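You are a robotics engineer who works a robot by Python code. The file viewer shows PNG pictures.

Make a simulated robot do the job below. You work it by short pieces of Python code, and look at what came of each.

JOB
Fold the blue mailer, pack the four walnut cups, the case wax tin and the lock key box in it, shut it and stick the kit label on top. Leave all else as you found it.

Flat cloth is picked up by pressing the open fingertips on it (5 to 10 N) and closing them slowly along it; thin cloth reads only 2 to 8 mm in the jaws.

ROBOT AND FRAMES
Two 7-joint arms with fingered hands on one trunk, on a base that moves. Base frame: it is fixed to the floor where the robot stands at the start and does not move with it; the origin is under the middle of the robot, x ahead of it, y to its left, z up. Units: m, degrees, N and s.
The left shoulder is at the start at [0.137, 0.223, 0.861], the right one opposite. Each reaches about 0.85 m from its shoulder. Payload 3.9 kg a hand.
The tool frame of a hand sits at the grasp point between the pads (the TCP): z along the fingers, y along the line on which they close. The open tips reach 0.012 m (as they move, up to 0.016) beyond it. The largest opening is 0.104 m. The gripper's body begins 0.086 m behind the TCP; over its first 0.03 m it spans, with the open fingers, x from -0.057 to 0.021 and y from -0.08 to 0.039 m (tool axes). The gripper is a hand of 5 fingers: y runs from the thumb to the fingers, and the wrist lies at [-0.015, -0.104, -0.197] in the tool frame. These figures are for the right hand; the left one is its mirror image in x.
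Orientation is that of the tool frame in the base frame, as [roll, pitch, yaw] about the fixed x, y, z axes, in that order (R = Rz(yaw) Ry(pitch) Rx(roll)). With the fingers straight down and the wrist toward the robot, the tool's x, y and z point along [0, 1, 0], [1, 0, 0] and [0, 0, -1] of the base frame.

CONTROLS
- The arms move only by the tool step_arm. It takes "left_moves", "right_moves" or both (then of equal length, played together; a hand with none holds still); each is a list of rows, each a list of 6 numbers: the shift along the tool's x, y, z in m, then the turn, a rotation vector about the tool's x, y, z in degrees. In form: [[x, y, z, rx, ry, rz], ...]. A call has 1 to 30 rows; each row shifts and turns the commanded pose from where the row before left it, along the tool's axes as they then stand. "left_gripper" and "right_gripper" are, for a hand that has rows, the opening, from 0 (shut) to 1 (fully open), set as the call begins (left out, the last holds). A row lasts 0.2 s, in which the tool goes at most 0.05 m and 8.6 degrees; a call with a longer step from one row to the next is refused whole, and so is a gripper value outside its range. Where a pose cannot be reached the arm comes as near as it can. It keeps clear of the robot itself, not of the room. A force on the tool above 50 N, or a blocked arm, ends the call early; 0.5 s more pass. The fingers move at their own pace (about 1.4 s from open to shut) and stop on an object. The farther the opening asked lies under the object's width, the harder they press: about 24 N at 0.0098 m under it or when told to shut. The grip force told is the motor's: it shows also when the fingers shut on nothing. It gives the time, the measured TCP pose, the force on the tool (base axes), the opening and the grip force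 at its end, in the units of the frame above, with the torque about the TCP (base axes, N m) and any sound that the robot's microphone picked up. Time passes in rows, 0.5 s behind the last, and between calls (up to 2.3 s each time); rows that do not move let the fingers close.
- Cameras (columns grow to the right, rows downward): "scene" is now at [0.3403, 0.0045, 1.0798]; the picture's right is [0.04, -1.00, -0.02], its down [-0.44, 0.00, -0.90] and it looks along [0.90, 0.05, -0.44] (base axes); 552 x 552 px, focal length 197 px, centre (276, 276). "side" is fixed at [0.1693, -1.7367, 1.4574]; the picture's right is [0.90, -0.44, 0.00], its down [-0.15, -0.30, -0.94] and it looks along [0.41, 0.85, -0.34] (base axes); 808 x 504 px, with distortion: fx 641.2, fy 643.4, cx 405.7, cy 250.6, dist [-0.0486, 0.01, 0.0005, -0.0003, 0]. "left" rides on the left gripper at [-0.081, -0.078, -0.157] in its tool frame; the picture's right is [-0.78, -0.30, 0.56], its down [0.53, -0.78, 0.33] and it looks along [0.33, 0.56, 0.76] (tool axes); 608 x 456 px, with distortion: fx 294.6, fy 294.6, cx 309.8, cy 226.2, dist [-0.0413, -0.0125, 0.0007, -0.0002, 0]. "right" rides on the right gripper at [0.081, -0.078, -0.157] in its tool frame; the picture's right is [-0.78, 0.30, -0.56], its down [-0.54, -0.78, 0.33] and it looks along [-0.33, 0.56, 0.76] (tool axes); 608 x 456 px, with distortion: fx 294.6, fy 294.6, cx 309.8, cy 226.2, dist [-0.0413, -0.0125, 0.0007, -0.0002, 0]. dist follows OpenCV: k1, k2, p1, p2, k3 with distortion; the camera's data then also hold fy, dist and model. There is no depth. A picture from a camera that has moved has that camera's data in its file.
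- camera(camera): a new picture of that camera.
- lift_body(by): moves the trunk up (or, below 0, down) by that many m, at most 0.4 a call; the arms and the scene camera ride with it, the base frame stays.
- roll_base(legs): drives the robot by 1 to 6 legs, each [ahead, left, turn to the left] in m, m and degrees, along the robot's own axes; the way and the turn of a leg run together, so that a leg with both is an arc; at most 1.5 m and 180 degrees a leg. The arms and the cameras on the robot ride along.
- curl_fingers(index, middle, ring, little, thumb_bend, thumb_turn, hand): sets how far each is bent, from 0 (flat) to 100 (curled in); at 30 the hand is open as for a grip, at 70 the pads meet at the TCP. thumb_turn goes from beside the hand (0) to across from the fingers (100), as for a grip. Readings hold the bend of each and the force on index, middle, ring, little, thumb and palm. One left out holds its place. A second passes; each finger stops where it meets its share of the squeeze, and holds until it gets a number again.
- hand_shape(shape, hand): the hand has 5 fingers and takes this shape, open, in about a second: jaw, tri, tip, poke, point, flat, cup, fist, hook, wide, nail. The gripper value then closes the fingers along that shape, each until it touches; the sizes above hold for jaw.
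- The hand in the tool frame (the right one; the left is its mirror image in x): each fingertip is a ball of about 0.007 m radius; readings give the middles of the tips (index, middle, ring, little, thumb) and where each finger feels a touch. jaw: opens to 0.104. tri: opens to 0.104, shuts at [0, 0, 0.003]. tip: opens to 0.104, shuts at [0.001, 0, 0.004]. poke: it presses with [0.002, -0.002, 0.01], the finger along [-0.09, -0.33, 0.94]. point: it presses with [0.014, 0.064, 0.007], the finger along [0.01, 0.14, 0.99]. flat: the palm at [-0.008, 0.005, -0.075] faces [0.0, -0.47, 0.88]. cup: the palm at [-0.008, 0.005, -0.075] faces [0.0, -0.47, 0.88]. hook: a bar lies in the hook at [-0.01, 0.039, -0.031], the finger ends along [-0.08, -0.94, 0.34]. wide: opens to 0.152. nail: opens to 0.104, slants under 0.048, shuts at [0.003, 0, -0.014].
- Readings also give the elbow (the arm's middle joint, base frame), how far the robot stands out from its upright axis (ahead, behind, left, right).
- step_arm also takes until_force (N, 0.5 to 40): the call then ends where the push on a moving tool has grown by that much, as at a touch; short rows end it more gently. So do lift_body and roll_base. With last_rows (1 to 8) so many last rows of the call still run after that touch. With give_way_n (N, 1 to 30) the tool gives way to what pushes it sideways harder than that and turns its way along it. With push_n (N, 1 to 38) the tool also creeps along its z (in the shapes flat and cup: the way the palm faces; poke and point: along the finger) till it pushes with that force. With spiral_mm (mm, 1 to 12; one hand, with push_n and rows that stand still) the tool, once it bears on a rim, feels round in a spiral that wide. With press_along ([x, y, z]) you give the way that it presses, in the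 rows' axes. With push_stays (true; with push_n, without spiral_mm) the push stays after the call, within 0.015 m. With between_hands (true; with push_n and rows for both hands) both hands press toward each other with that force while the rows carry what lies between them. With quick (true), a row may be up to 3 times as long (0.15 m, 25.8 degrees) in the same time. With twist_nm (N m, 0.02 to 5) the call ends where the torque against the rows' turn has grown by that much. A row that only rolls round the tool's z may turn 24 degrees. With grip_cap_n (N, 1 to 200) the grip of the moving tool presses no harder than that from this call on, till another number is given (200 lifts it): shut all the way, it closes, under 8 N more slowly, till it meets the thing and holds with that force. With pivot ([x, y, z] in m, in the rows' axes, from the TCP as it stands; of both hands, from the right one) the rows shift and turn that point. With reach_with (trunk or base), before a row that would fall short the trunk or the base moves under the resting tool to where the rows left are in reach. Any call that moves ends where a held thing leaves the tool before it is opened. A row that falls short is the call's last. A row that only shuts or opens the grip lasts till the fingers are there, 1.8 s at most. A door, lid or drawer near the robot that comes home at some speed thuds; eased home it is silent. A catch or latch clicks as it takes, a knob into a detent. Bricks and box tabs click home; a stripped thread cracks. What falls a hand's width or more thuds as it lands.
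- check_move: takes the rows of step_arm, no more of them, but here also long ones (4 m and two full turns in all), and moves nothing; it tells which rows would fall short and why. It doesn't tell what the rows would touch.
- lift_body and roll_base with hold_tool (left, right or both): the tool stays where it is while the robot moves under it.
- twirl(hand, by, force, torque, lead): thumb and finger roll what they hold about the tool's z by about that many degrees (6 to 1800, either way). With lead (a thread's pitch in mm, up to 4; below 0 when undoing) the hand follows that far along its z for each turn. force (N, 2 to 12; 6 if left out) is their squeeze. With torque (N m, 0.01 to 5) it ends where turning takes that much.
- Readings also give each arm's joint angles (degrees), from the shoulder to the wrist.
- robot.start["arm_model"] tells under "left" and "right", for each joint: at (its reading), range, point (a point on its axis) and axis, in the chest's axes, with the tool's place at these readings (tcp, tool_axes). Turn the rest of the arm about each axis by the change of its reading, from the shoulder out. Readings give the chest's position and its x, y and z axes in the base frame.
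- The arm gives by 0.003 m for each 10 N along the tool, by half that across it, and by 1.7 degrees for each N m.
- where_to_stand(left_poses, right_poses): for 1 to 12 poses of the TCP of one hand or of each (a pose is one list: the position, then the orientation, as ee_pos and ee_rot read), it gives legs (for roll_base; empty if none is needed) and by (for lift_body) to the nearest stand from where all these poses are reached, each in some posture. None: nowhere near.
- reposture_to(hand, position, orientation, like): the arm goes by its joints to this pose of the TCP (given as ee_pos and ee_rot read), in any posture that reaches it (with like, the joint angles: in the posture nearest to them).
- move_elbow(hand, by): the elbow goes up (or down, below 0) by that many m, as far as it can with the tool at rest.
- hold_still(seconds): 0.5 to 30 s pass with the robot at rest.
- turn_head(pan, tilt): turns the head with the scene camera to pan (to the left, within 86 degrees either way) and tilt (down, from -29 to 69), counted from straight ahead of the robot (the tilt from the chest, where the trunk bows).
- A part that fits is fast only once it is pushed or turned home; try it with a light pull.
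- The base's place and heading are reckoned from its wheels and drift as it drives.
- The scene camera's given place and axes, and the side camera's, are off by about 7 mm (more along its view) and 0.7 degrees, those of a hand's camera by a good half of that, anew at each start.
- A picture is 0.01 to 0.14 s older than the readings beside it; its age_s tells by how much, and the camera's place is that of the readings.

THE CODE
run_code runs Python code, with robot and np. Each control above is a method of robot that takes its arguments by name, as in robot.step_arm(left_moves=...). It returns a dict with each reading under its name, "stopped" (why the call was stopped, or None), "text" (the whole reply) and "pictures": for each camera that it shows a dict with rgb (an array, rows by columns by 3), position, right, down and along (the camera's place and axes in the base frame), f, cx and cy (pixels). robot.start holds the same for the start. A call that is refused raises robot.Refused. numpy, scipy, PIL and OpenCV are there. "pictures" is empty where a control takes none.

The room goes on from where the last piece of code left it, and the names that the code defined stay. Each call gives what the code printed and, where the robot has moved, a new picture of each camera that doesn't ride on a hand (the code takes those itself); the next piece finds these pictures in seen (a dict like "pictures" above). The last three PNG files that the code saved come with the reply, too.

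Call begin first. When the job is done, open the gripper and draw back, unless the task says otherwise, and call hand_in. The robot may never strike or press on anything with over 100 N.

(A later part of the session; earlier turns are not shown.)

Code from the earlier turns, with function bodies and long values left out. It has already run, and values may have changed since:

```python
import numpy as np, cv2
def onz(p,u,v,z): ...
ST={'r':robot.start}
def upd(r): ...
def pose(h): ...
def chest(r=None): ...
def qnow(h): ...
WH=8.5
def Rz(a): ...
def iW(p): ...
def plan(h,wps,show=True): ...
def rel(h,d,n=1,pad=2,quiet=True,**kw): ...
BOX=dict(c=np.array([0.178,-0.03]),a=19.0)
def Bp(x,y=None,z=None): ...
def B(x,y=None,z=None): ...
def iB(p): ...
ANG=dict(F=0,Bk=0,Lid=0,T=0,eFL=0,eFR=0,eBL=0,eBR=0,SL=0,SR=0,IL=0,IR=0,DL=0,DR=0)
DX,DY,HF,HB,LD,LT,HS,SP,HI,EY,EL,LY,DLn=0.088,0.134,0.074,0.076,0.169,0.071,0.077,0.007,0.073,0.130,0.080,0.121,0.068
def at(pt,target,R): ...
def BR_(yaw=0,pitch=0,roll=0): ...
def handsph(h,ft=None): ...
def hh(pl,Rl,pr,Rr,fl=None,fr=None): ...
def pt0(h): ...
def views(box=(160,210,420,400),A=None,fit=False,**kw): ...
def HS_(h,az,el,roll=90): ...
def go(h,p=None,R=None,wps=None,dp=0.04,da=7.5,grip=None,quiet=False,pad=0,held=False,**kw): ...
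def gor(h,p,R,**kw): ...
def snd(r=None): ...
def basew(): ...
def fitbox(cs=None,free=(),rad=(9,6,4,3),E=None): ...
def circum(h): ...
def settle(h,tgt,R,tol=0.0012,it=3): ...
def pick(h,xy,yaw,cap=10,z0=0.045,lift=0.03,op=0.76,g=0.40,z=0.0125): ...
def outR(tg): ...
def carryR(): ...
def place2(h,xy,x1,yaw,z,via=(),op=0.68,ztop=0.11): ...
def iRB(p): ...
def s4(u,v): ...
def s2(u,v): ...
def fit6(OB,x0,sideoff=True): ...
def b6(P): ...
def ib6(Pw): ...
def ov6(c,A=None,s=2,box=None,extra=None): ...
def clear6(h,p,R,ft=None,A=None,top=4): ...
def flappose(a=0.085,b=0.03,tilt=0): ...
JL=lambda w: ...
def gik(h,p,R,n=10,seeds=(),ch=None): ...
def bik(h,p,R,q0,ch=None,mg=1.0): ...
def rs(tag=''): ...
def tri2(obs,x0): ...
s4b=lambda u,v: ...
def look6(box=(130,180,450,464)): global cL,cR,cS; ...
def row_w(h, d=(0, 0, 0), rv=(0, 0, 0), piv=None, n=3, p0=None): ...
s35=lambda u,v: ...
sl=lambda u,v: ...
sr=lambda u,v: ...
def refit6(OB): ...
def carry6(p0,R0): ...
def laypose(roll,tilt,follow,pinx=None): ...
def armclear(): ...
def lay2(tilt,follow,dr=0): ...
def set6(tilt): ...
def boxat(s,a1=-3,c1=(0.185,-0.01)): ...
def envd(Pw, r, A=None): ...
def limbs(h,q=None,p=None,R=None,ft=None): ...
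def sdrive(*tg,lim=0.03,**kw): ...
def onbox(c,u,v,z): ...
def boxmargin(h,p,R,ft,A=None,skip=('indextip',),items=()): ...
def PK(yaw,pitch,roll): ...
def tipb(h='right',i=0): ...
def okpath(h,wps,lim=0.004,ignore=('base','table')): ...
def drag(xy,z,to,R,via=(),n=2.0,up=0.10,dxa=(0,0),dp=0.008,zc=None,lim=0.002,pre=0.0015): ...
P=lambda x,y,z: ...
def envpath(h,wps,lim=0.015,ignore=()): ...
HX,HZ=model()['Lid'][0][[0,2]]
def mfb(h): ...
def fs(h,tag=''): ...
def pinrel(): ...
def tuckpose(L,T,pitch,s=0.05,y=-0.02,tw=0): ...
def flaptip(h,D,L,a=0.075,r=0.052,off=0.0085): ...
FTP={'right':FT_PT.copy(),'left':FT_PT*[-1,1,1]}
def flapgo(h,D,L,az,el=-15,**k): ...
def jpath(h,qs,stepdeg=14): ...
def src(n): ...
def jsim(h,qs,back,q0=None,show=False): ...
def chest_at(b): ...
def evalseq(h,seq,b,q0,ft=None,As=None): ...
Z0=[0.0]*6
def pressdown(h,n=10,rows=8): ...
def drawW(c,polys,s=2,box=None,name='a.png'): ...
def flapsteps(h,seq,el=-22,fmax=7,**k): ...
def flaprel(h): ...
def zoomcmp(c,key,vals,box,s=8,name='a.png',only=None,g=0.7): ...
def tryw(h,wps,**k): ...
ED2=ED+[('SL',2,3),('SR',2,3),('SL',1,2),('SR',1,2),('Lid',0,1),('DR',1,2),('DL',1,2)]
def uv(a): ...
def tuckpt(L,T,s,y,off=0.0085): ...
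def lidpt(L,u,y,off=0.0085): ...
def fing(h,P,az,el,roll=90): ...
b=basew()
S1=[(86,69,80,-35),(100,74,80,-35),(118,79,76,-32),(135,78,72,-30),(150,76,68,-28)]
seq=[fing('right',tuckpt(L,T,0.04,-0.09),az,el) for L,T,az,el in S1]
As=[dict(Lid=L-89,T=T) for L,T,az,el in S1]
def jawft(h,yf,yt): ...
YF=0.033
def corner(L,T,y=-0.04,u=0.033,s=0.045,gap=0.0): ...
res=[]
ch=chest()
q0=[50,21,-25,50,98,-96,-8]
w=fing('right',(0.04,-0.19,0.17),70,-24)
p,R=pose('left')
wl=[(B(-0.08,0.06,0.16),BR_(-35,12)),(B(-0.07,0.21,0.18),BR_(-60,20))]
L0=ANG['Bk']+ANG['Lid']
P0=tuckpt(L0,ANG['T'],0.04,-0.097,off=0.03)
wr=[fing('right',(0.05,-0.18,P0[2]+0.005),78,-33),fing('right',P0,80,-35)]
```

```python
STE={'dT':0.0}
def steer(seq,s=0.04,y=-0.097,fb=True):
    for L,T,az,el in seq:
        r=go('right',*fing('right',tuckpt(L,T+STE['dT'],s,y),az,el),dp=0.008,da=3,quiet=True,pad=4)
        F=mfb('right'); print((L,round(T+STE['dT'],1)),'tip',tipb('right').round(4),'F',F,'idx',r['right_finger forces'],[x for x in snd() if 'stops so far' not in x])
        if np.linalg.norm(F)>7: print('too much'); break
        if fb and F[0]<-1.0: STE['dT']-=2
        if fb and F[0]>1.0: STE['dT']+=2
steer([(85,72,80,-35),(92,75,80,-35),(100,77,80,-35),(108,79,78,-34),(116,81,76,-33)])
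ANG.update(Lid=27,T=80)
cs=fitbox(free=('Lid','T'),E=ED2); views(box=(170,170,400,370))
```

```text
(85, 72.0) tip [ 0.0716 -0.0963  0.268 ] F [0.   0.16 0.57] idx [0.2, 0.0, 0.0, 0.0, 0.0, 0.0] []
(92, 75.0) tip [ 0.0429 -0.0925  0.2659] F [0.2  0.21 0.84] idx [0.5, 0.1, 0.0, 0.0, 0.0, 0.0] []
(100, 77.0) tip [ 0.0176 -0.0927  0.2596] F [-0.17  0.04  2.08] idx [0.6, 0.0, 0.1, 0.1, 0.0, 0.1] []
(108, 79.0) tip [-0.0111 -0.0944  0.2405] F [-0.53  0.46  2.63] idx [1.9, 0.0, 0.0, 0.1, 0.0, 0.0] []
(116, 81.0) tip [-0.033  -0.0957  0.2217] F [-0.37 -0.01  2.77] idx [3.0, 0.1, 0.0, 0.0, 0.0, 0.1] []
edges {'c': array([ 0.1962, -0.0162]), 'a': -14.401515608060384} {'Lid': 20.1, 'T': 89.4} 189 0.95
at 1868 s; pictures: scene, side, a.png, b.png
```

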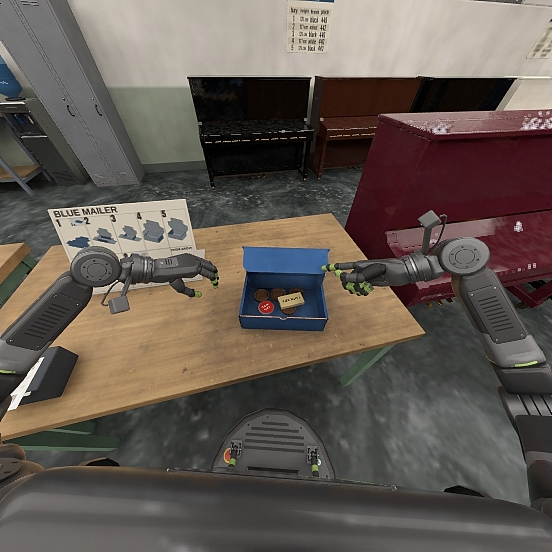

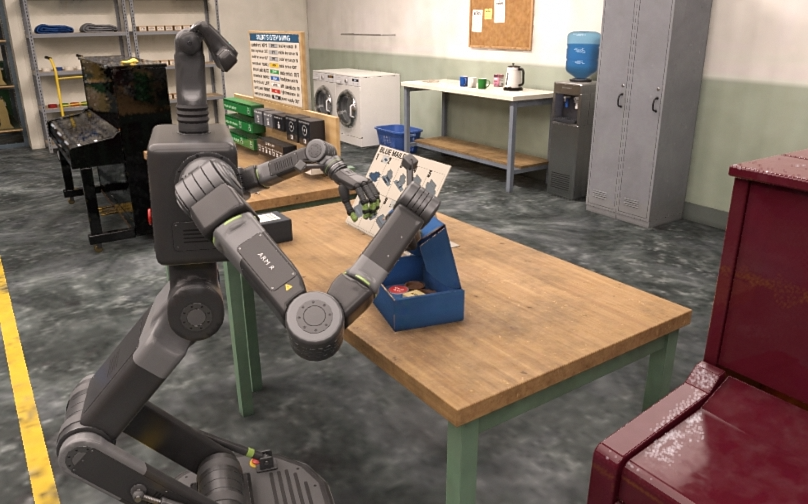

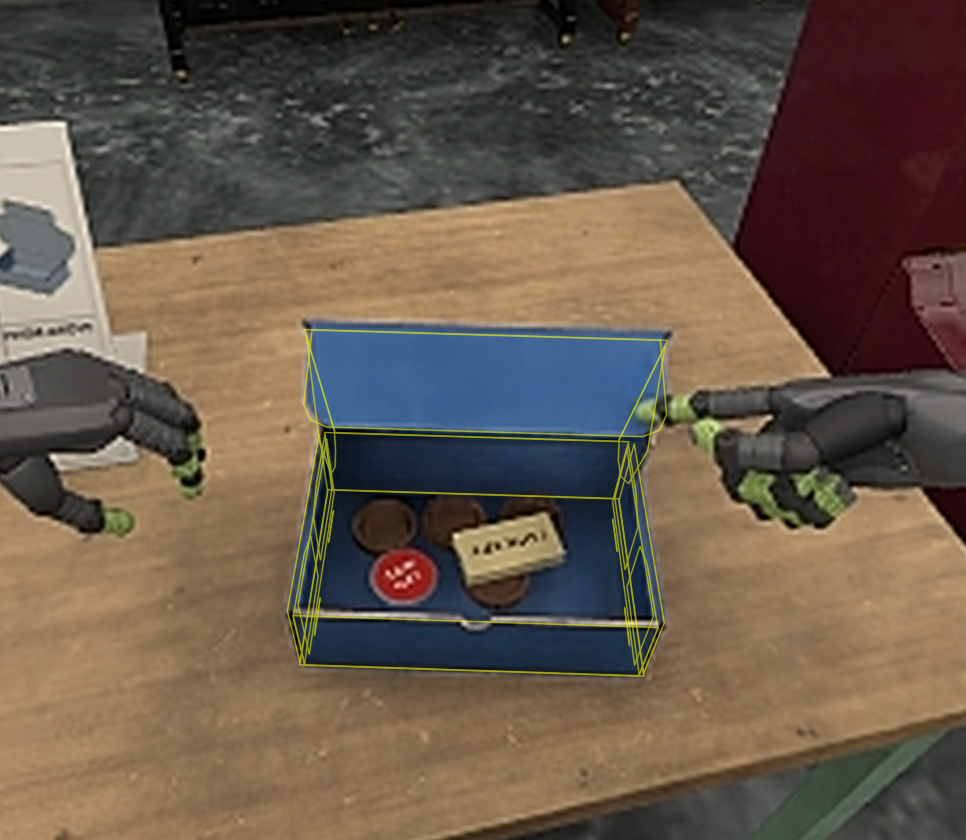

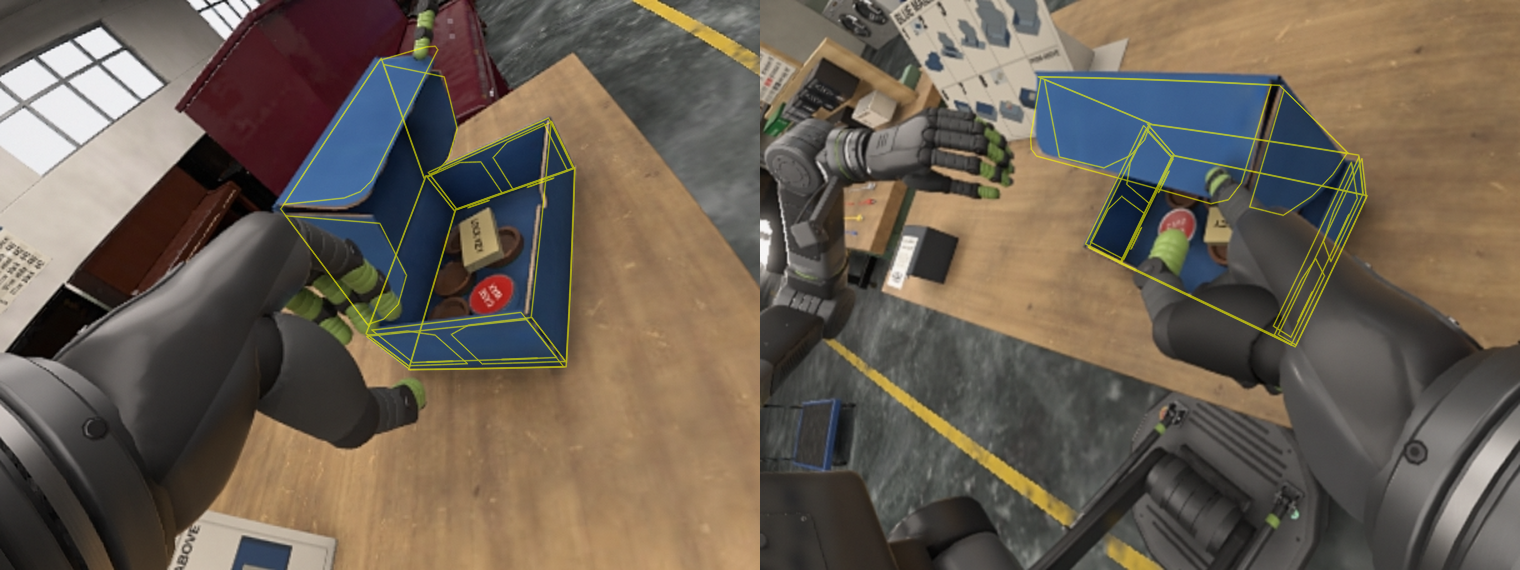

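```python
go('right',wps=[fing('right',tuckpt(104,80,0.05,-0.097),78,-34),fing('right',tuckpt(92,73,0.045,-0.097,off=0.015),80,-35),fing('right',tuckpt(88,72,0.03,-0.10,off=0.035),80,-35)],dp=0.008,quiet=True,pad=3); fs('right')
ANG.update(Lid=3,T=72)
cs=fitbox(free=('Lid','T'),E=ED2)
res=[]; ch=chest(); q0=qnow('right')
for y in (-0.08,-0.095):
  for az in (80,88):
    for el in (-25,-35,-50):
      for roll in (50,70,90):
        ms=[]; ok=True; q=q0
        for L in (92,110,130,150):
            p,R=fing('right',lidpt(L,0.02,y),az,el,roll)
            bm=boxmargin('right',p,R,FTP['right'],dict(Lid=L-89,T=72),skip=('indextip','index')); ms.append(round(float(bm[0]),3))
            q,e=bik('right',p,R,q,ch,mg=4); ok&=e<1e-3
        if ok and min(ms)>0.004: print(y,az,el,roll,ms,q.round())
print('frontstop')
FC=jawft('left',0.0075,0.008)
for yaw,pitch in ((-20,45),(-30,45),(-30,55),(0,45)):
    R=BR_(yaw,pitch); p=B(-0.0965,-0.045,0.055)-R@np.array([0,0.0075,0.004])
    print(yaw,pitch,[boxmargin('left',p,R,FC,dict(Lid=L-89,T=72),skip=('indextip','middletip','ringtip')) for L in (100,140,148)])
    evalseq('left',[(p,R)],basew(),[30,12,-60,118,-7,-96,55],FC)
```

```text
[-0.0157 -0.1305  0.3061] [ 0.06 -0.07 -0.03] [0.0, 0.1, 0.1, 0.0, 0.0, 0.0] []
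edges {'c': array([ 0.1956, -0.0173]), 'a': -14.787776270850461} {'Lid': 11.5, 'T': 62.7} 181 0.82
-0.095 80 -25 50 [0.013, 0.013, 0.013, 0.018] [ 25.  42. -17. 101. 100. -80.  -9.]
-0.095 80 -25 70 [0.009, 0.006, 0.014, 0.021] [ 25.  46. -20. 104. 106. -77.  11.]
-0.095 80 -35 50 [0.014, 0.01, 0.014, 0.02] [ 32.  46. -23. 105.  96. -82.   0.]
-0.095 80 -50 90 [0.005, 0.018, 0.029, 0.034] [ 45.  47. -32. 112.  95. -89.  56.]
-0.095 88 -25 50 [0.017, 0.018, 0.018, 0.018] [ 31.  40. -20.  93. 103. -88. -16.]
-0.095 88 -25 70 [0.013, 0.012, 0.017, 0.02] [ 30.  40. -18.  96. 106. -89.   5.]
-0.095 88 -25 90 [0.006, 0.013, 0.021, 0.025] [ 29.  41. -18.  98. 109. -88.  27.]
-0.095 88 -35 50 [0.017, 0.015, 0.018, 0.019] [ 37.  42. -24.  97.  98. -91.  -8.]
-0.095 88 -35 70 [0.008, 0.011, 0.019, 0.023] [ 36.  43. -24. 100. 101. -90.  13.]
-0.095 88 -50 50 [0.01, 0.013, 0.019, 0.023] [ 49.  45. -36. 101.  93. -95.   3.]
-0.095 88 -50 90 [0.006, 0.019, 0.029, 0.034] [ 47.  45. -33. 106.  97. -95.  47.]
frontstop
-20 45 [(np.float64(-0.004531467127321128), 'F-littletip'), (np.float64(-0.004531467127321128), 'F-littletip'), (np.float64(-0.004531467127321128), 'F-littletip')]
[ 26.  23. -81. 117. -51. -67.  79.] e 0.000 wr 0.36 card 0.372 disp 0.150 table 0.037 box -0.007 F-ringtip
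-30 45 [(np.float64(-0.007497132069132528), 'F-littletip'), (np.float64(-0.007497132069132528), 'F-littletip'), (np.float64(-0.007497132069132528), 'F-littletip')]
[ 20.  27. -71. 119. -47. -48.  73.] e 0.000 wr 0.36 card 0.378 disp 0.126 table 0.037 box -0.008 F-ringtip
-30 55 [(np.float64(-0.007758475153725538), 'F-littletip'), (np.float64(-0.007758475153725538), 'F-littletip'), (np.float64(-0.007758475153725538), 'F-littletip')]
[ 28.  30. -85. 113. -67. -54.  96.] e 0.000 wr 0.38 card 0.365 disp 0.118 table 0.035 box -0.008 F-littletip
0 45 [(np.float64(0.006895854672942426), 'F-middle'), (np.float64(0.006895854672942426), 'F-middle'), (np.float64(0.005267361492445749), 'T-middle')]
[ 28.  10. -86. 108. -56. -93.  81.] e 0.000 wr 0.40 card 0.377 disp 0.224 table 0.027 box -0.001 F-middletip
at 1872 s; pictures: scene, side
```

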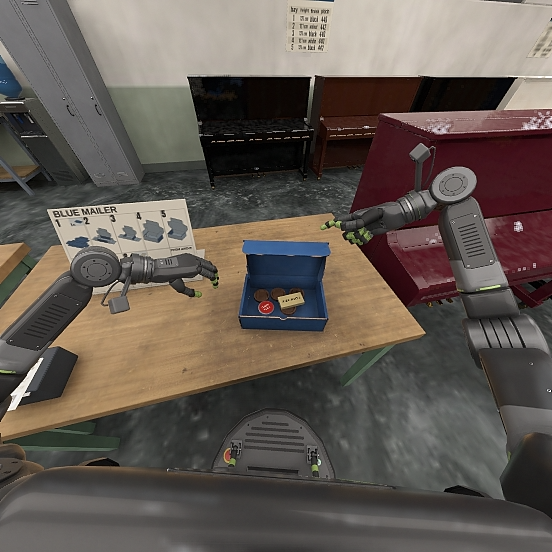

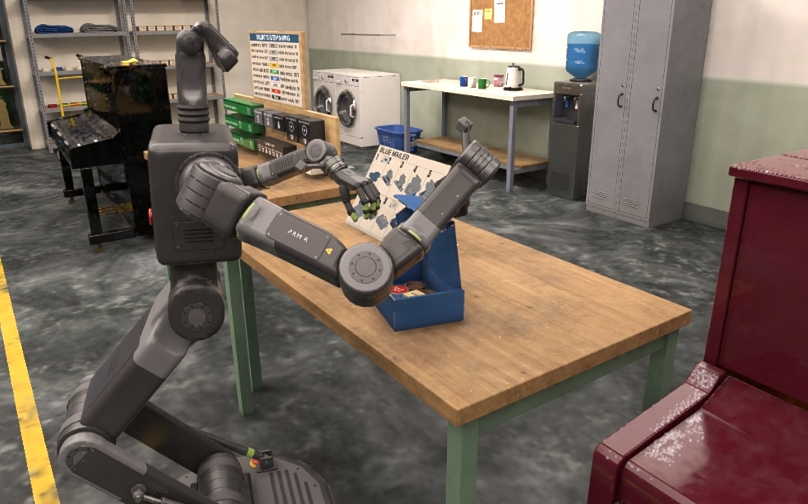

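```python
Rf=BR_(-4,40)
def fstop(x,z=0.058,y=-0.07): return B(x,y,z)-Rf@np.array([0,0.0075,0.004]),Rf
wl=[(B(-0.10,0.08,0.15),BR_(-35,20)),(B(-0.13,-0.05,0.11),BR_(-8,32)),fstop(-0.115)]
plan('left',wl); envpath('left',wl,lim=0.008)
go('left',wps=wl[:2],dp=0.025,da=6,quiet=True,grip=0.03); print(qnow('left'),iW(ST['r']['left_elbow']).round(3))
envpath('left',wl[2:],lim=0.008)
gor('left',*wl[2],dp=0.015,da=5,quiet=True,pad=2); print(qnow('left'),iW(ST['r']['left_elbow']).round(3),[tipb('left',i).round(4) for i in range(5)])
L0=ANG['Bk']+ANG['Lid']
wr=[fing('right',(0.105,-0.10,0.27),82,-35,70),fing('right',lidpt(L0,0.02,-0.097,off=0.022),84,-33,55)]
envpath('right',wr,lim=0.005); go('right',wps=wr,dp=0.02,da=6,quiet=True,pad=2); print(qnow('right'),tipb('right'))
cs=fitbox(free=('Lid','T'),E=ED2); views(box=(170,170,400,370))
```

```text
q [ 24.  34. -35. 140.  25. -76.  26.] err 0.000 elbow [-0.028  0.467  0.13 ] wrist [0.024 0.222 0.3  ]
 q [ 11.   2. -64. 125. -46. -83.  47.] err 0.000 elbow [-0.133  0.311  0.058] wrist [-0.115  0.056  0.222]
 q [  9.   3. -69. 111. -63. -75.  65.] err 0.000 elbow [-0.149  0.318  0.056] wrist [-0.132  0.028  0.14 ]
clearance [('box', 0.006), ('table', 0.03), ('disp', 0.064)] [  8.   3. -68. 111. -63. -74.  64.]
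Traceback (most recent call last):
  File "code270", line 5, in <module>
    plan('left',wl); envpath('left',wl,lim=0.008)
                     ~~~~~~~^^^^^^^^^^^^^^^^^^^^^
  File "code220", line 12, in envpath
    if w[0][1]<lim: raise Stop('too close')
                    ^^^^^^^^^^^^^^^^^^^^^^^
Stop: too close
at 1872 s; pictures: scene, side
```

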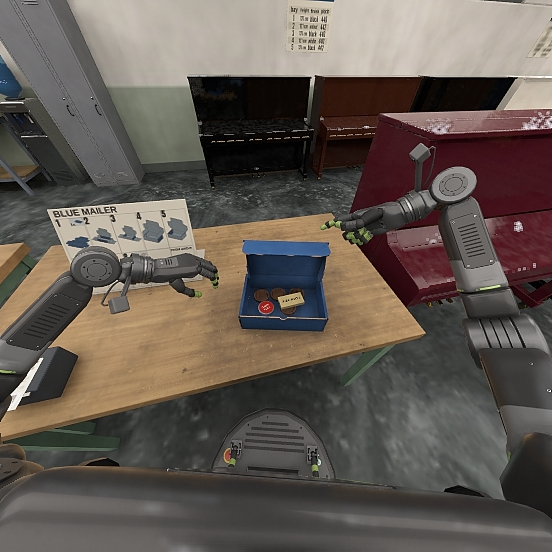

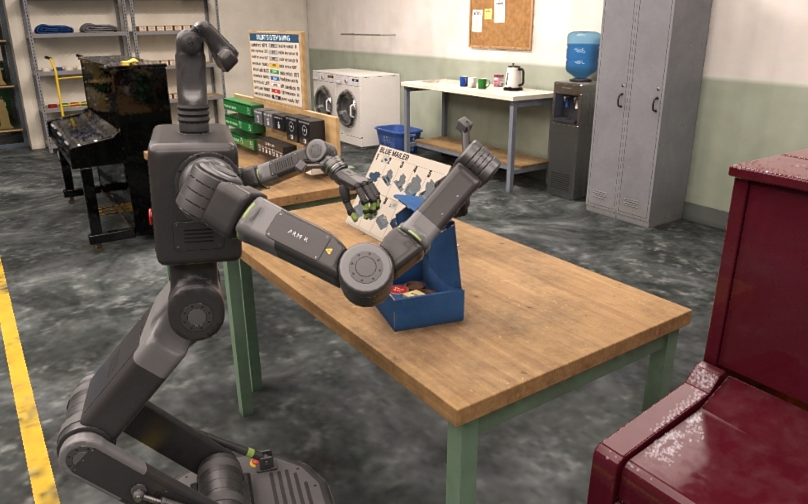

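```python
upd(robot.step_arm(left_moves=[Z0]*5,left_gripper=0.03)); print(ST['r']['left_fingertips'])
wl=[(B(-0.08,0.06,0.16),BR_(-35,12)),(B(-0.13,-0.05,0.11),BR_(-8,32)),fstop(-0.115)]
envpath('left',wl,lim=0.008)
for w in wl[:2]:
    gor('left',*w,dp=0.025,da=6,quiet=True); print(qnow('left'),iW(ST['r']['left_elbow']).round(3))
envpath('left',wl[2:],lim=0.008)
gor('left',*wl[2],dp=0.015,da=5,quiet=True,pad=2); print(qnow('left'),iW(ST['r']['left_elbow']).round(3),[tipb('left',i).round(4) for i in range(5)])
L0=ANG['Bk']+ANG['Lid']
wr=[fing('right',(0.105,-0.10,0.27),82,-35,70),fing('right',lidpt(L0,0.02,-0.097,off=0.022),84,-33,55)]
envpath('right',wr,lim=0.005); go('right',wps=wr,dp=0.02,da=6,quiet=True,pad=2); print(qnow('right'),tipb('right'))
cs=fitbox(free=('Lid','T'),E=ED2); views(box=(170,170,400,370))
```

```text
[[-0.0066, 0.0087, 0.0043], [0.0104, 0.0078, 0.004], [0.0264, 0.0087, 0.0003], [0.0428, 0.0119, -0.0123], [0.0, -0.0086, 0.0036]]
clearance [('box', 0.019), ('table', 0.027), ('disp', 0.075)] [ 20.   6. -79. 111. -56. -86.  71.]
[ 38.1  29.7 -40.4 133.6  32.8 -86.5  29.3] [0.03  0.424 0.157]
[ 21.1   7.2 -72.5 125.5 -42.8 -91.5  55.9] [-0.075  0.32   0.073]
clearance [('box', 0.019), ('table', 0.038), ('disp', 0.237)] [ 18.   6. -78. 111. -57. -84.  71.]
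[ 18.7   6.5 -78.  111.3 -56.5 -84.8  70.8] [-0.092  0.319  0.068] [array([-0.1158, -0.0762,  0.0602]), array([-0.1148, -0.0598,  0.0598]), array([-0.1153, -0.0437,  0.0632]), array([-0.1198, -0.0269,  0.0749]), array([-0.1287, -0.0694,  0.0507])]
clearance [('box', 0.013), ('piano', 0.195), ('table', 0.198)] [ 59.  32. -29.  71.  96. -96.  -5.]
[ 58.5  31.5 -28.5  71.9  95.6 -96.3  -4.7] [ 0.0808 -0.0943  0.2268]
edges {'c': array([ 0.1944, -0.0158]), 'a': -14.816491071689251} {'Lid': 10.8, 'T': 65.5} 153 0.91
at 1882 s; pictures: scene, side, a.png, b.png
```

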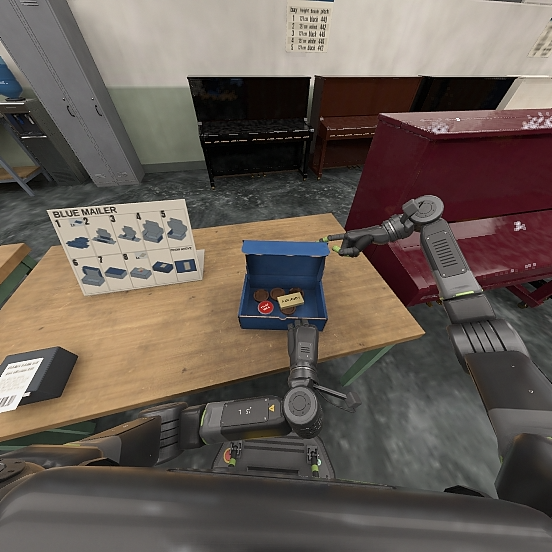

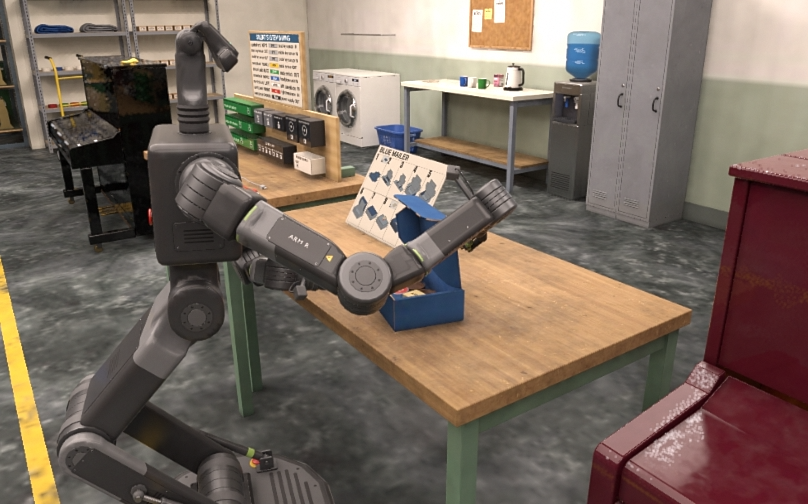

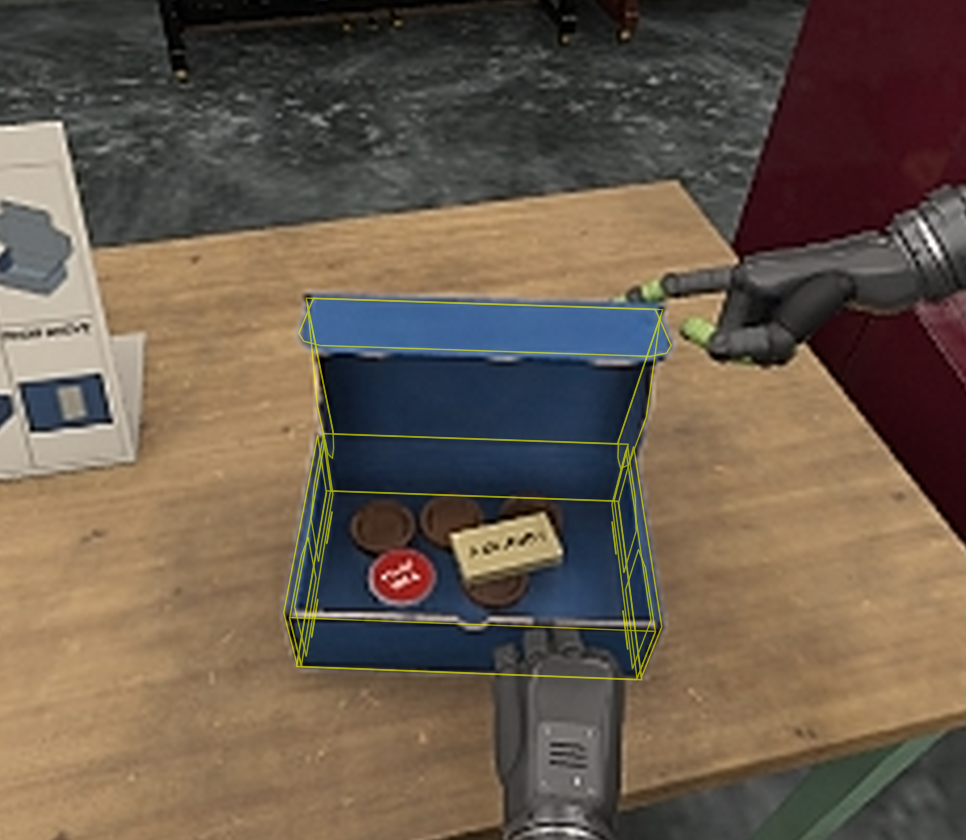

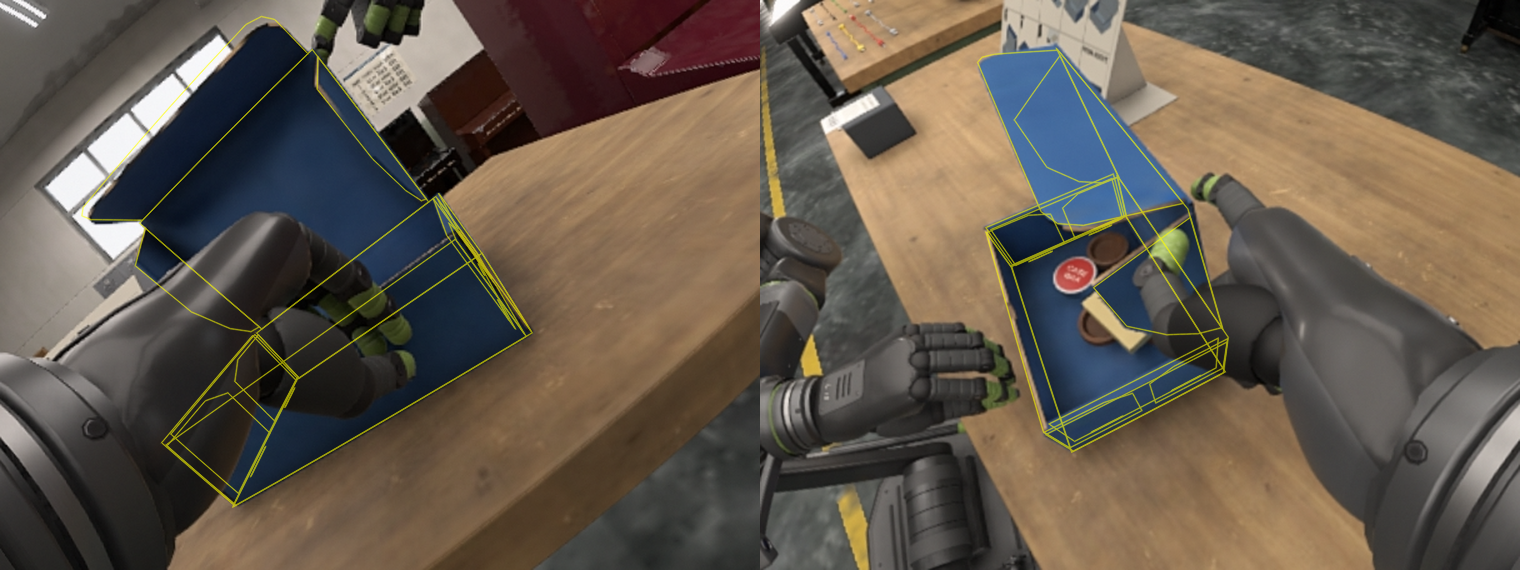

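```python
gor('left',*fstop(-0.0965,z=0.056),dp=0.005,quiet=True,pad=3); fs('left'); print([tipb('left',i).round(4) for i in range(3)])
def lidsteps(seq,u=0.02,y=-0.097):
    for L,az,el,roll in seq:
        r=go('right',*fing('right',lidpt(L,u,y),az,el,roll),dp=0.008,da=3,quiet=True,pad=4)
        F=mfb('right'); print(L,'tip',tipb('right').round(4),'F',F,'idx',r['right_finger forces'],'left',mfb('left'),r['left_finger forces'],[x for x in snd() if 'stops so far' not in x])
        if np.linalg.norm(F)>5: print('too much'); break
lidsteps([(102,84,-33,55),(111,84,-33,55),(120,84,-33,60),(129,82,-33,65),(137,80,-33,70)])
ANG.update(Lid=48,T=70)
cs=fitbox(free=('Lid','T'),E=ED2); views(box=(170,170,400,370))
```

```text
[-0.1032 -0.0695  0.0529] [-0.89 -0.22 -0.05] [0.1, 0.7, 0.0, 0.0, 0.0, 0.0] []
[array([-0.095 , -0.076 ,  0.0552]), array([-0.093 , -0.059 ,  0.0554]), array([-0.0946, -0.0436,  0.0583])]
102 tip [ 0.0739 -0.0948  0.2327] F [0.63 0.08 0.17] idx [0.9, 0.0, 0.0, 0.0, 0.0, 0.1] left [-0.54  0.13 -0.08] [0.0, 0.5, 0.0, 0.1, 0.0, 0.1] []
111 tip [ 0.0457 -0.0917  0.227 ] F [ 1.28 -0.02  0.65] idx [0.9, 0.0, 0.0, 0.0, 0.1, 0.0] left [-1.29 -0.01 -0.56] [0.0, 1.6, 0.0, 0.1, 0.0, 0.1] []
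120 tip [ 0.0227 -0.0939  0.2151] F [1.2  0.02 0.85] idx [1.2, 0.0, 0.1, 0.0, 0.0, 0.0] left [-1.17  0.23 -0.1 ] [0.0, 1.1, 0.1, 0.1, 0.0, 0.0] []
129 tip [ 0.0003 -0.0945  0.1988] F [ 1.1  -0.15  0.87] idx [1.7, 0.0, 0.0, 0.1, 0.0, 0.0] left [-1.52 -0.06  0.41] [0.1, 1.5, 0.0, 0.0, 0.0, 0.1] []
137 tip [-0.0063 -0.0972  0.1913] F [ 0.91 -0.03  1.03] idx [0.9, 0.0, 0.0, 0.0, 0.0, 0.1] left [-1.97 -0.48 -0.1 ] [0.0, 1.6, 0.0, 0.0, 0.1, 0.0] []
edges {'c': array([ 0.201 , -0.0144]), 'a': -12.926202403010501} {'Lid': 45.6, 'T': 66.4} 118 1.13
at 1895 s; pictures: scene, side, a.png, b.png
```

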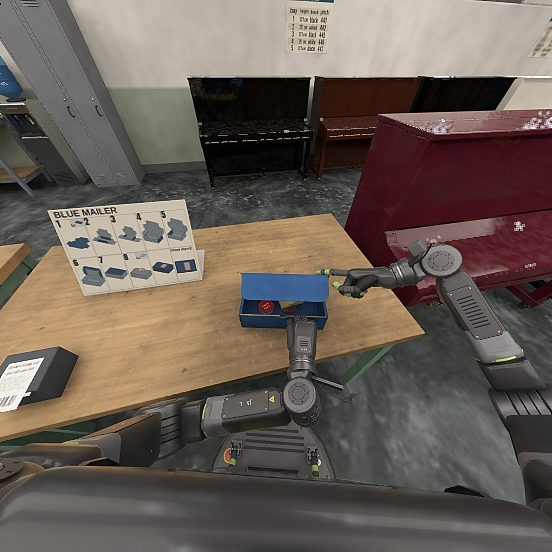

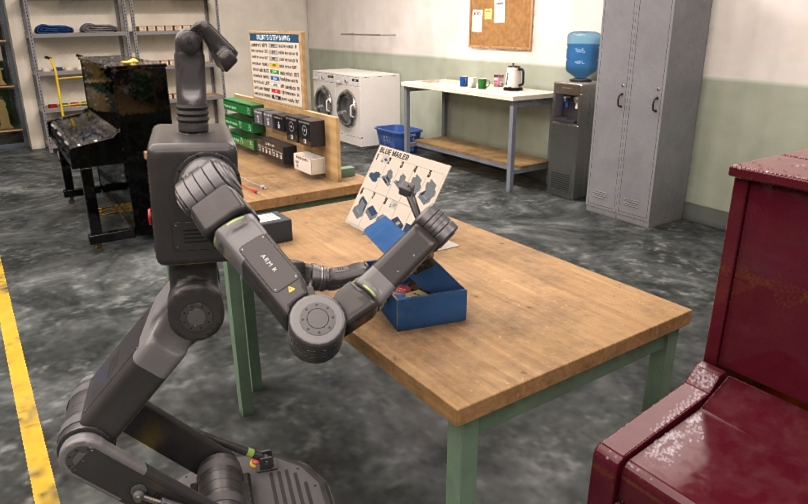

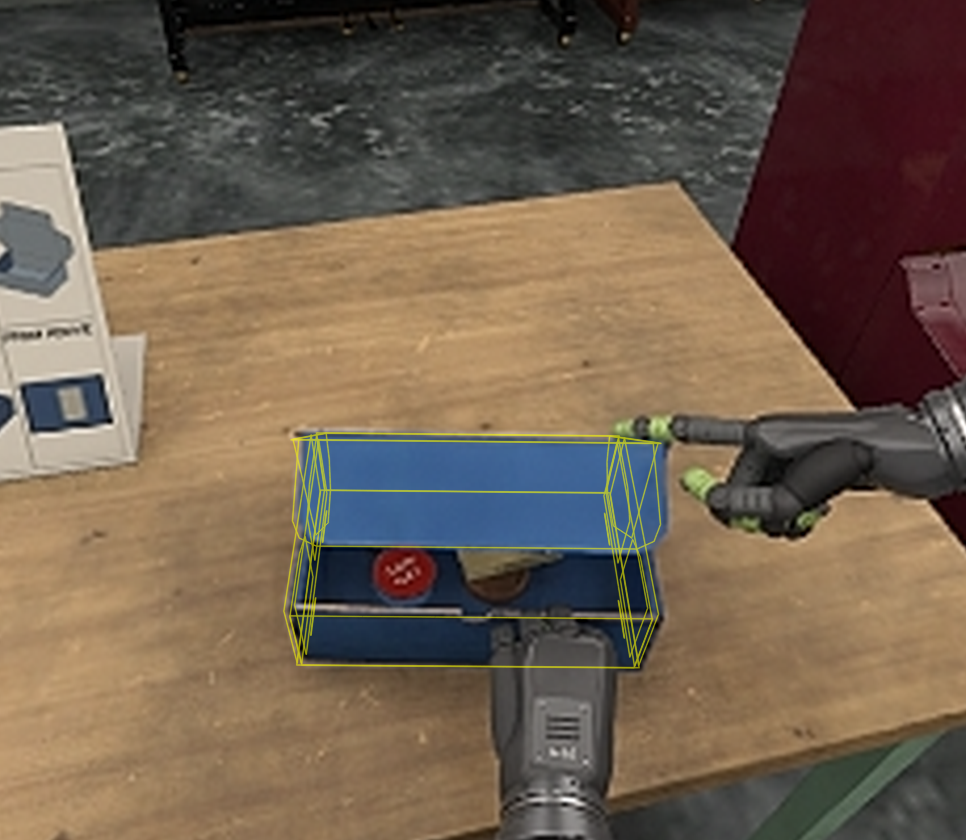

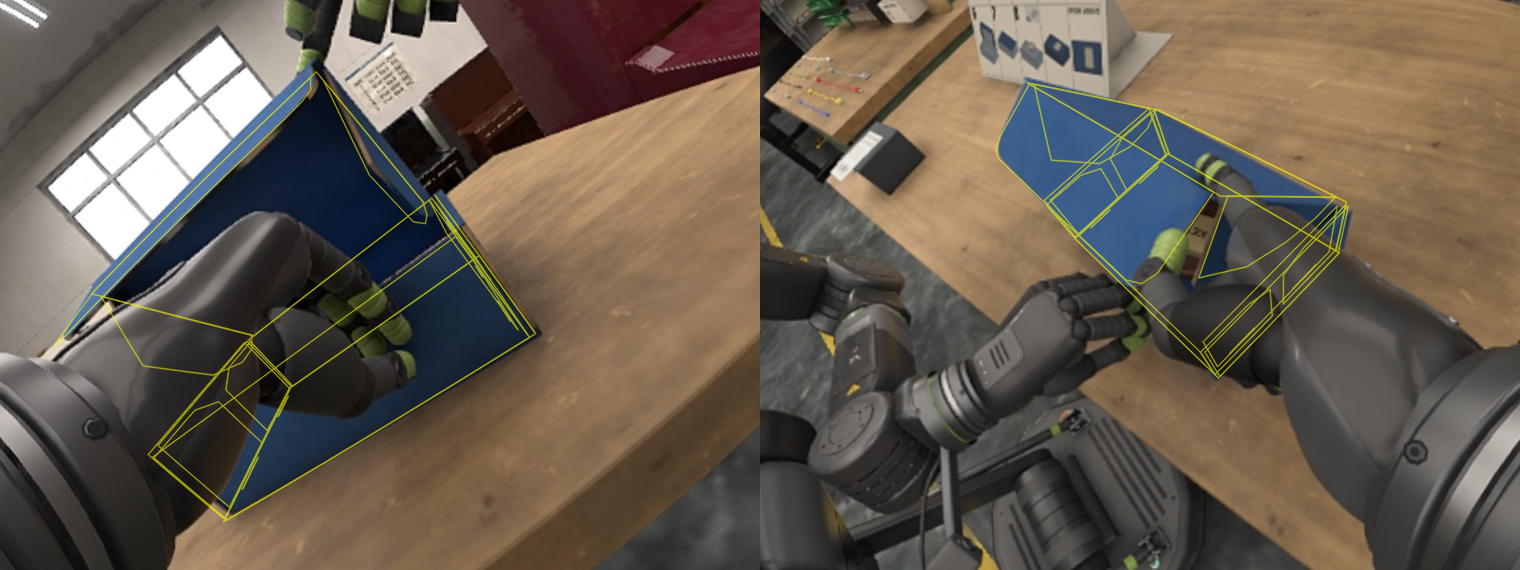

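```python
BOX.update(c=np.array([0.1995,-0.016]),a=-13.3)
p,R=pose('left'); w=(p+Rz(WH+BOX['a'])@[-0.045,0,0.005],R); envpath('left',[w],lim=-1); gor('left',*w,dp=0.015,quiet=True,pad=1); fs('right')
lidsteps([(143,78,-32,72),(150,76,-30,75)],u=0.025)
ANG.update(Lid=60,T=68)
ED3=[('F',0,3),('SL',0,3),('SR',0,3),('SL',0,1),('SR',0,1),('SL',2,3),('SR',2,3),('SL',1,2),('SR',1,2),('T',0,1),('T',6,7),('Lid',0,1),('Lid',2,3),('Lid',0,3)]
cs=fitbox(free=('Lid',),E=ED3); views(box=(200,220,380,370)); print(qnow('left'),qnow('right'))
```

```text
clearance [('box', 0.028), ('table', 0.041), ('disp', 0.243)] [ 16.   6. -80. 113. -60. -87.  70.]
 [-0.1108 -0.1452  0.1789] [ 0.94 -0.42  0.7 ] [0.6, 0.0, 0.0, 0.0, 0.0, 0.0] []
143 tip [-0.0216 -0.0923  0.1751] F [ 0.41 -0.08  0.65] idx [0.8, 0.1, 0.0, 0.0, 0.1, 0.0] left [ 0.09 -0.07  0.03] [0.1, 0.0, 0.1, 0.0, 0.0, 0.1] []
150 tip [-0.0275 -0.0945  0.1657] F [0.75 0.06 1.32] idx [1.2, 0.0, 0.0, 0.1, 0.0, 0.0] left [-0.13 -0.07 -0.09] [0.1, 0.0, 0.0, 0.1, 0.0, 0.1] []
edges {'c': array([ 0.1851, -0.0066]), 'a': -18.293021069240044} {'Lid': 47.3} 45 0.96
[ 16.1   6.4 -80.4 113.2 -60.1 -87.   70.3] [ 26.5  45.1 -19.6 107.1  99.7 -77.8  23.8]
at 1903 s; pictures: scene, side, a.png, b.png
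```

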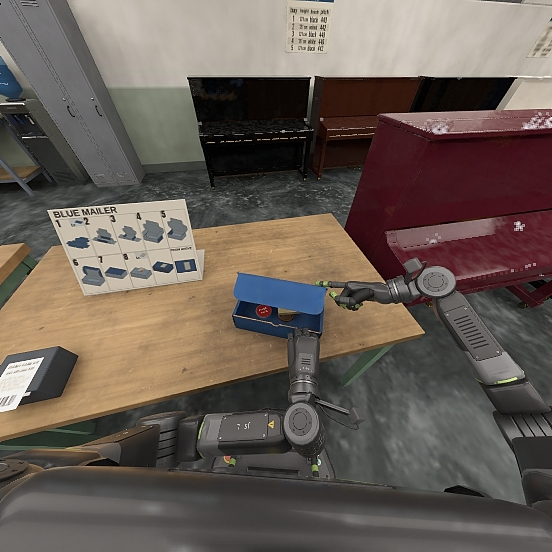

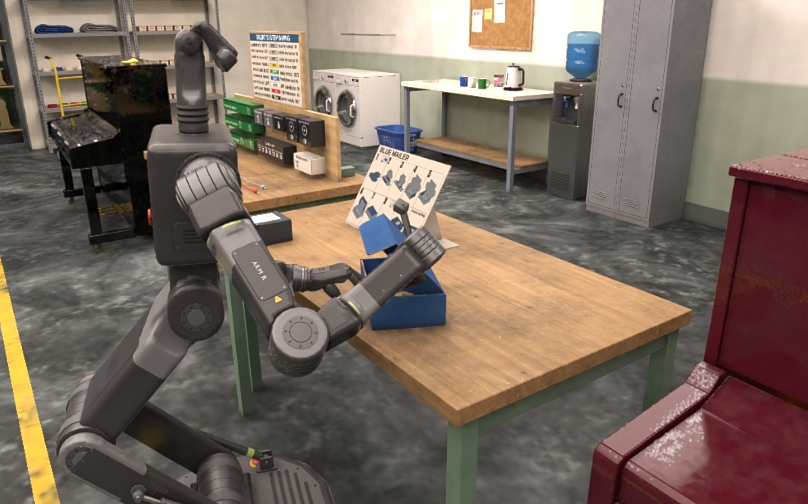

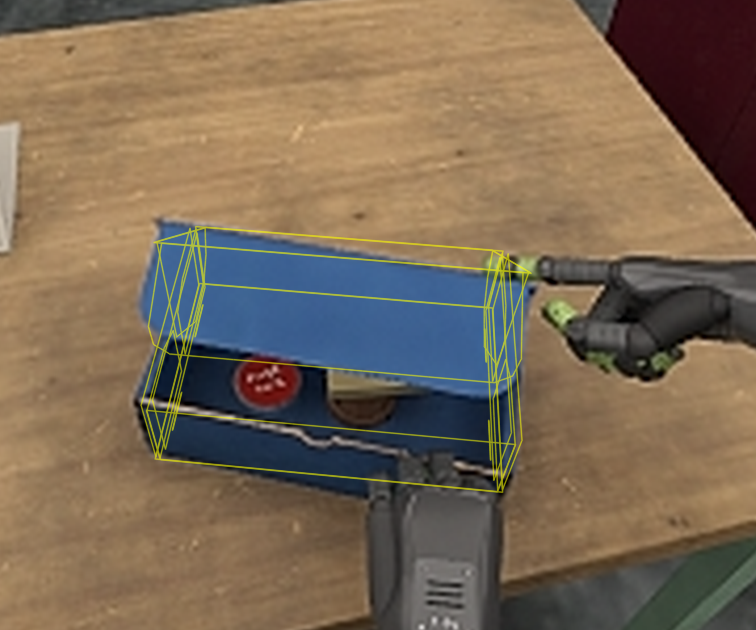

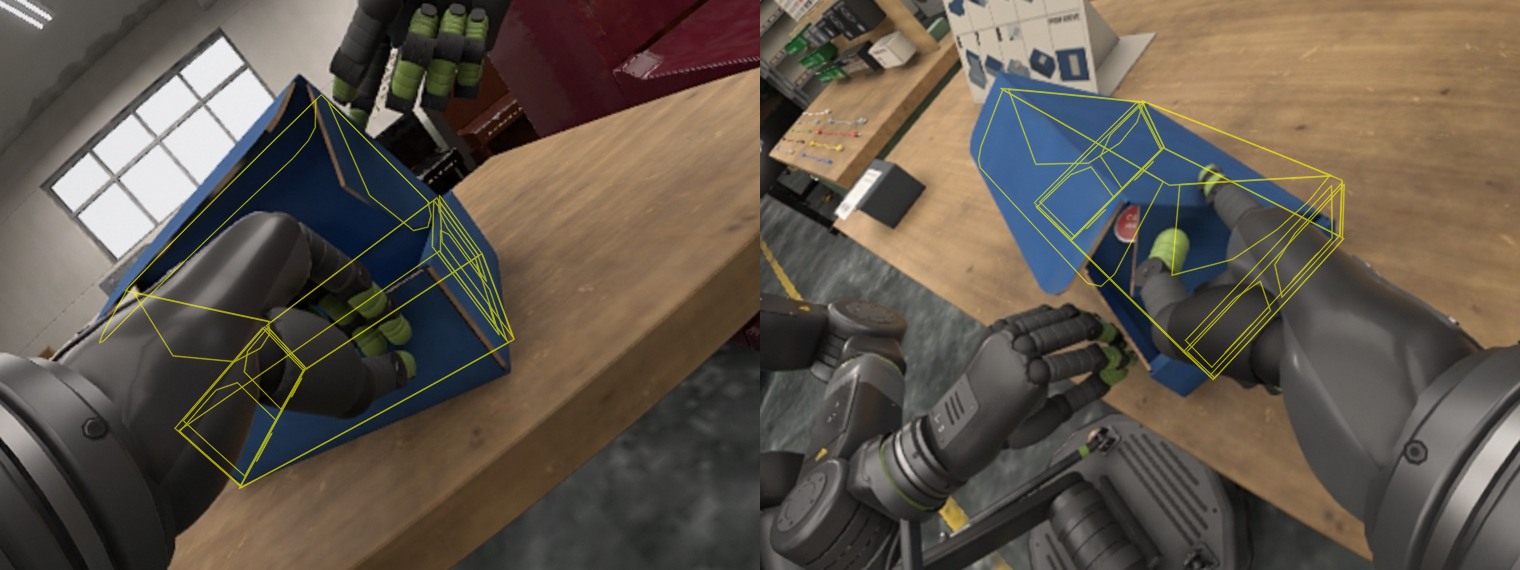

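```python
c=cs[0]
A_=iW(onz(c,233.3,315.7,0.7805+0.078)); B_=iW(onz(c,321.9,333.6,0.7805+0.078)); print(A_,B_,np.linalg.norm(A_-B_))
a=np.degrees(np.arctan2(A_[1]-B_[1],A_[0]-B_[0]))-90; mid=(A_+B_)/2
BOX.update(c=mid[:2]+(Rz(a)@[0.086,0,0])[:2],a=float(a)); ANG.update(Lid=46,T=68); print(BOX)
cs=fitbox(free=('Lid','T'),E=ED3+[('T',3,4)]); views(box=(200,220,380,370))
print(tipb('right'),[tipb('left',i).round(4) for i in range(3)], Bp(-0.088,-0.134,0))
```

```text
[0.1467 0.1471 0.078 ] [ 0.0358 -0.0909  0.078 ] 0.2624938492762308
{'c': array([ 0.1692, -0.0082]), 'a': -24.98731243485291}
edges {'c': array([ 0.1683, -0.0047]), 'a': -24.677840061286425} {'Lid': 42.0, 'T': 68.4} 131 0.91
[ 0.0248 -0.0953  0.1657] [array([-0.0965, -0.0994,  0.0613]), array([-0.0974, -0.0825,  0.0619]), array([-0.1016, -0.0674,  0.0644])] [ 0.0323 -0.0897  0.    ]
at 1903 s; pictures: a.png, b.png
```

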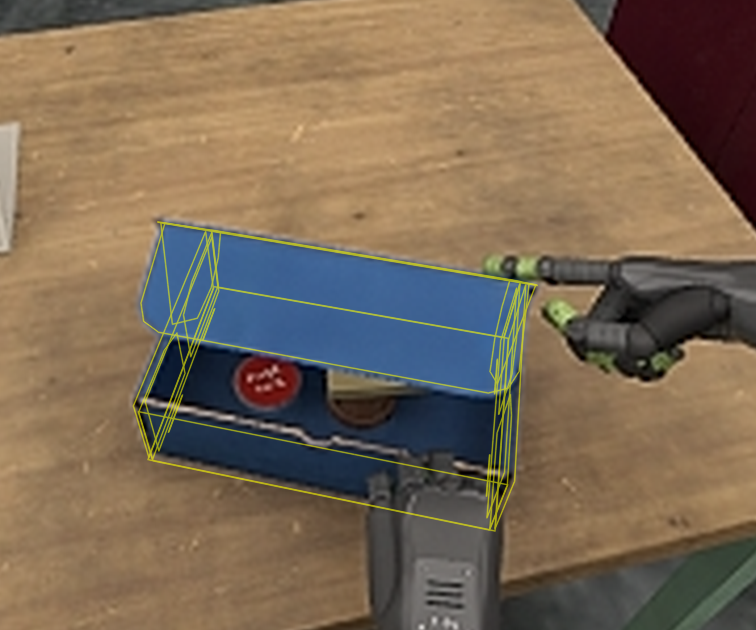

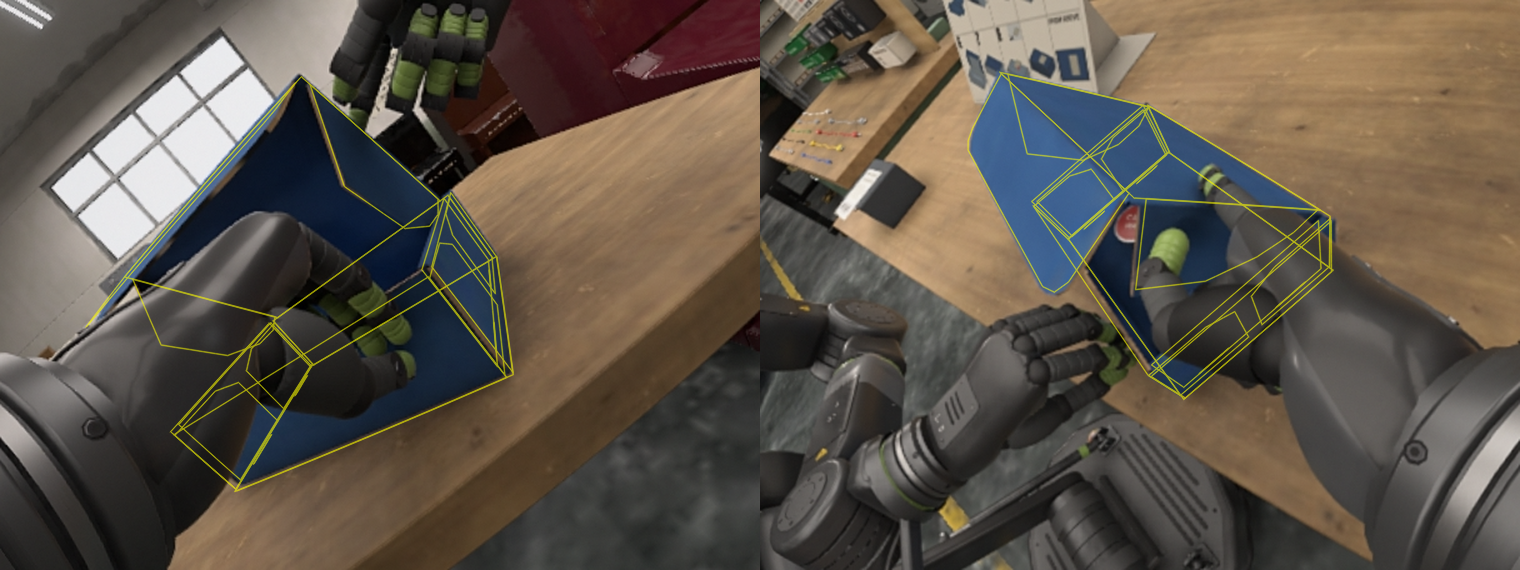

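```python
p,R=pose('right'); d=Rz(WH+BOX['a'])@[0.055,0,0.03]
go('right',p+d,R,dp=0.01,quiet=True,pad=2); fs('right')
ANG.update(Lid=24); cs=fitbox(free=('Lid','T'),E=ED3+[('T',3,4)],rad=(14,9,6,4,3))
p,R=pose('left'); d=Rz(WH-12)@[0.05,0.0,-0.004]
print(boxmargin('left',p,R,None,skip=('indextip','middletip','ringtip')))
gor('left',p+d,R,dp=0.005,quiet=True,pad=2); fs('left')
BOX.update(c=np.array([0.198,-0.014]),a=-13.5)
cs=fitbox(free=('Lid','T'),E=ED3+[('T',3,4)],rad=(14,9,6,4,3)); views(box=(200,220,380,370))
```

```text
[-0.0089 -0.153   0.1839] [0.61 0.08 0.08] [0.0, 0.0, 0.1, 0.1, 0.0, 0.1] []
edges {'c': array([ 0.1735, -0.0063]), 'a': -25.061639934654995} {'Lid': 35.3, 'T': 63.4} 96 0.64
(np.float64(0.01153124860778196), 'F-middle')
 [-0.0619 -0.0839  0.0554] [-1.21 -0.22 -0.14] [0.1, 1.1, 0.1, 0.0, 0.1, 0.0] []
edges {'c': array([ 0.2068, -0.0174]), 'a': -16.41572555265031} {'Lid': 39.1, 'T': 67.0} 97 1.0
at 1908 s; pictures: scene, side, a.png, b.png
```

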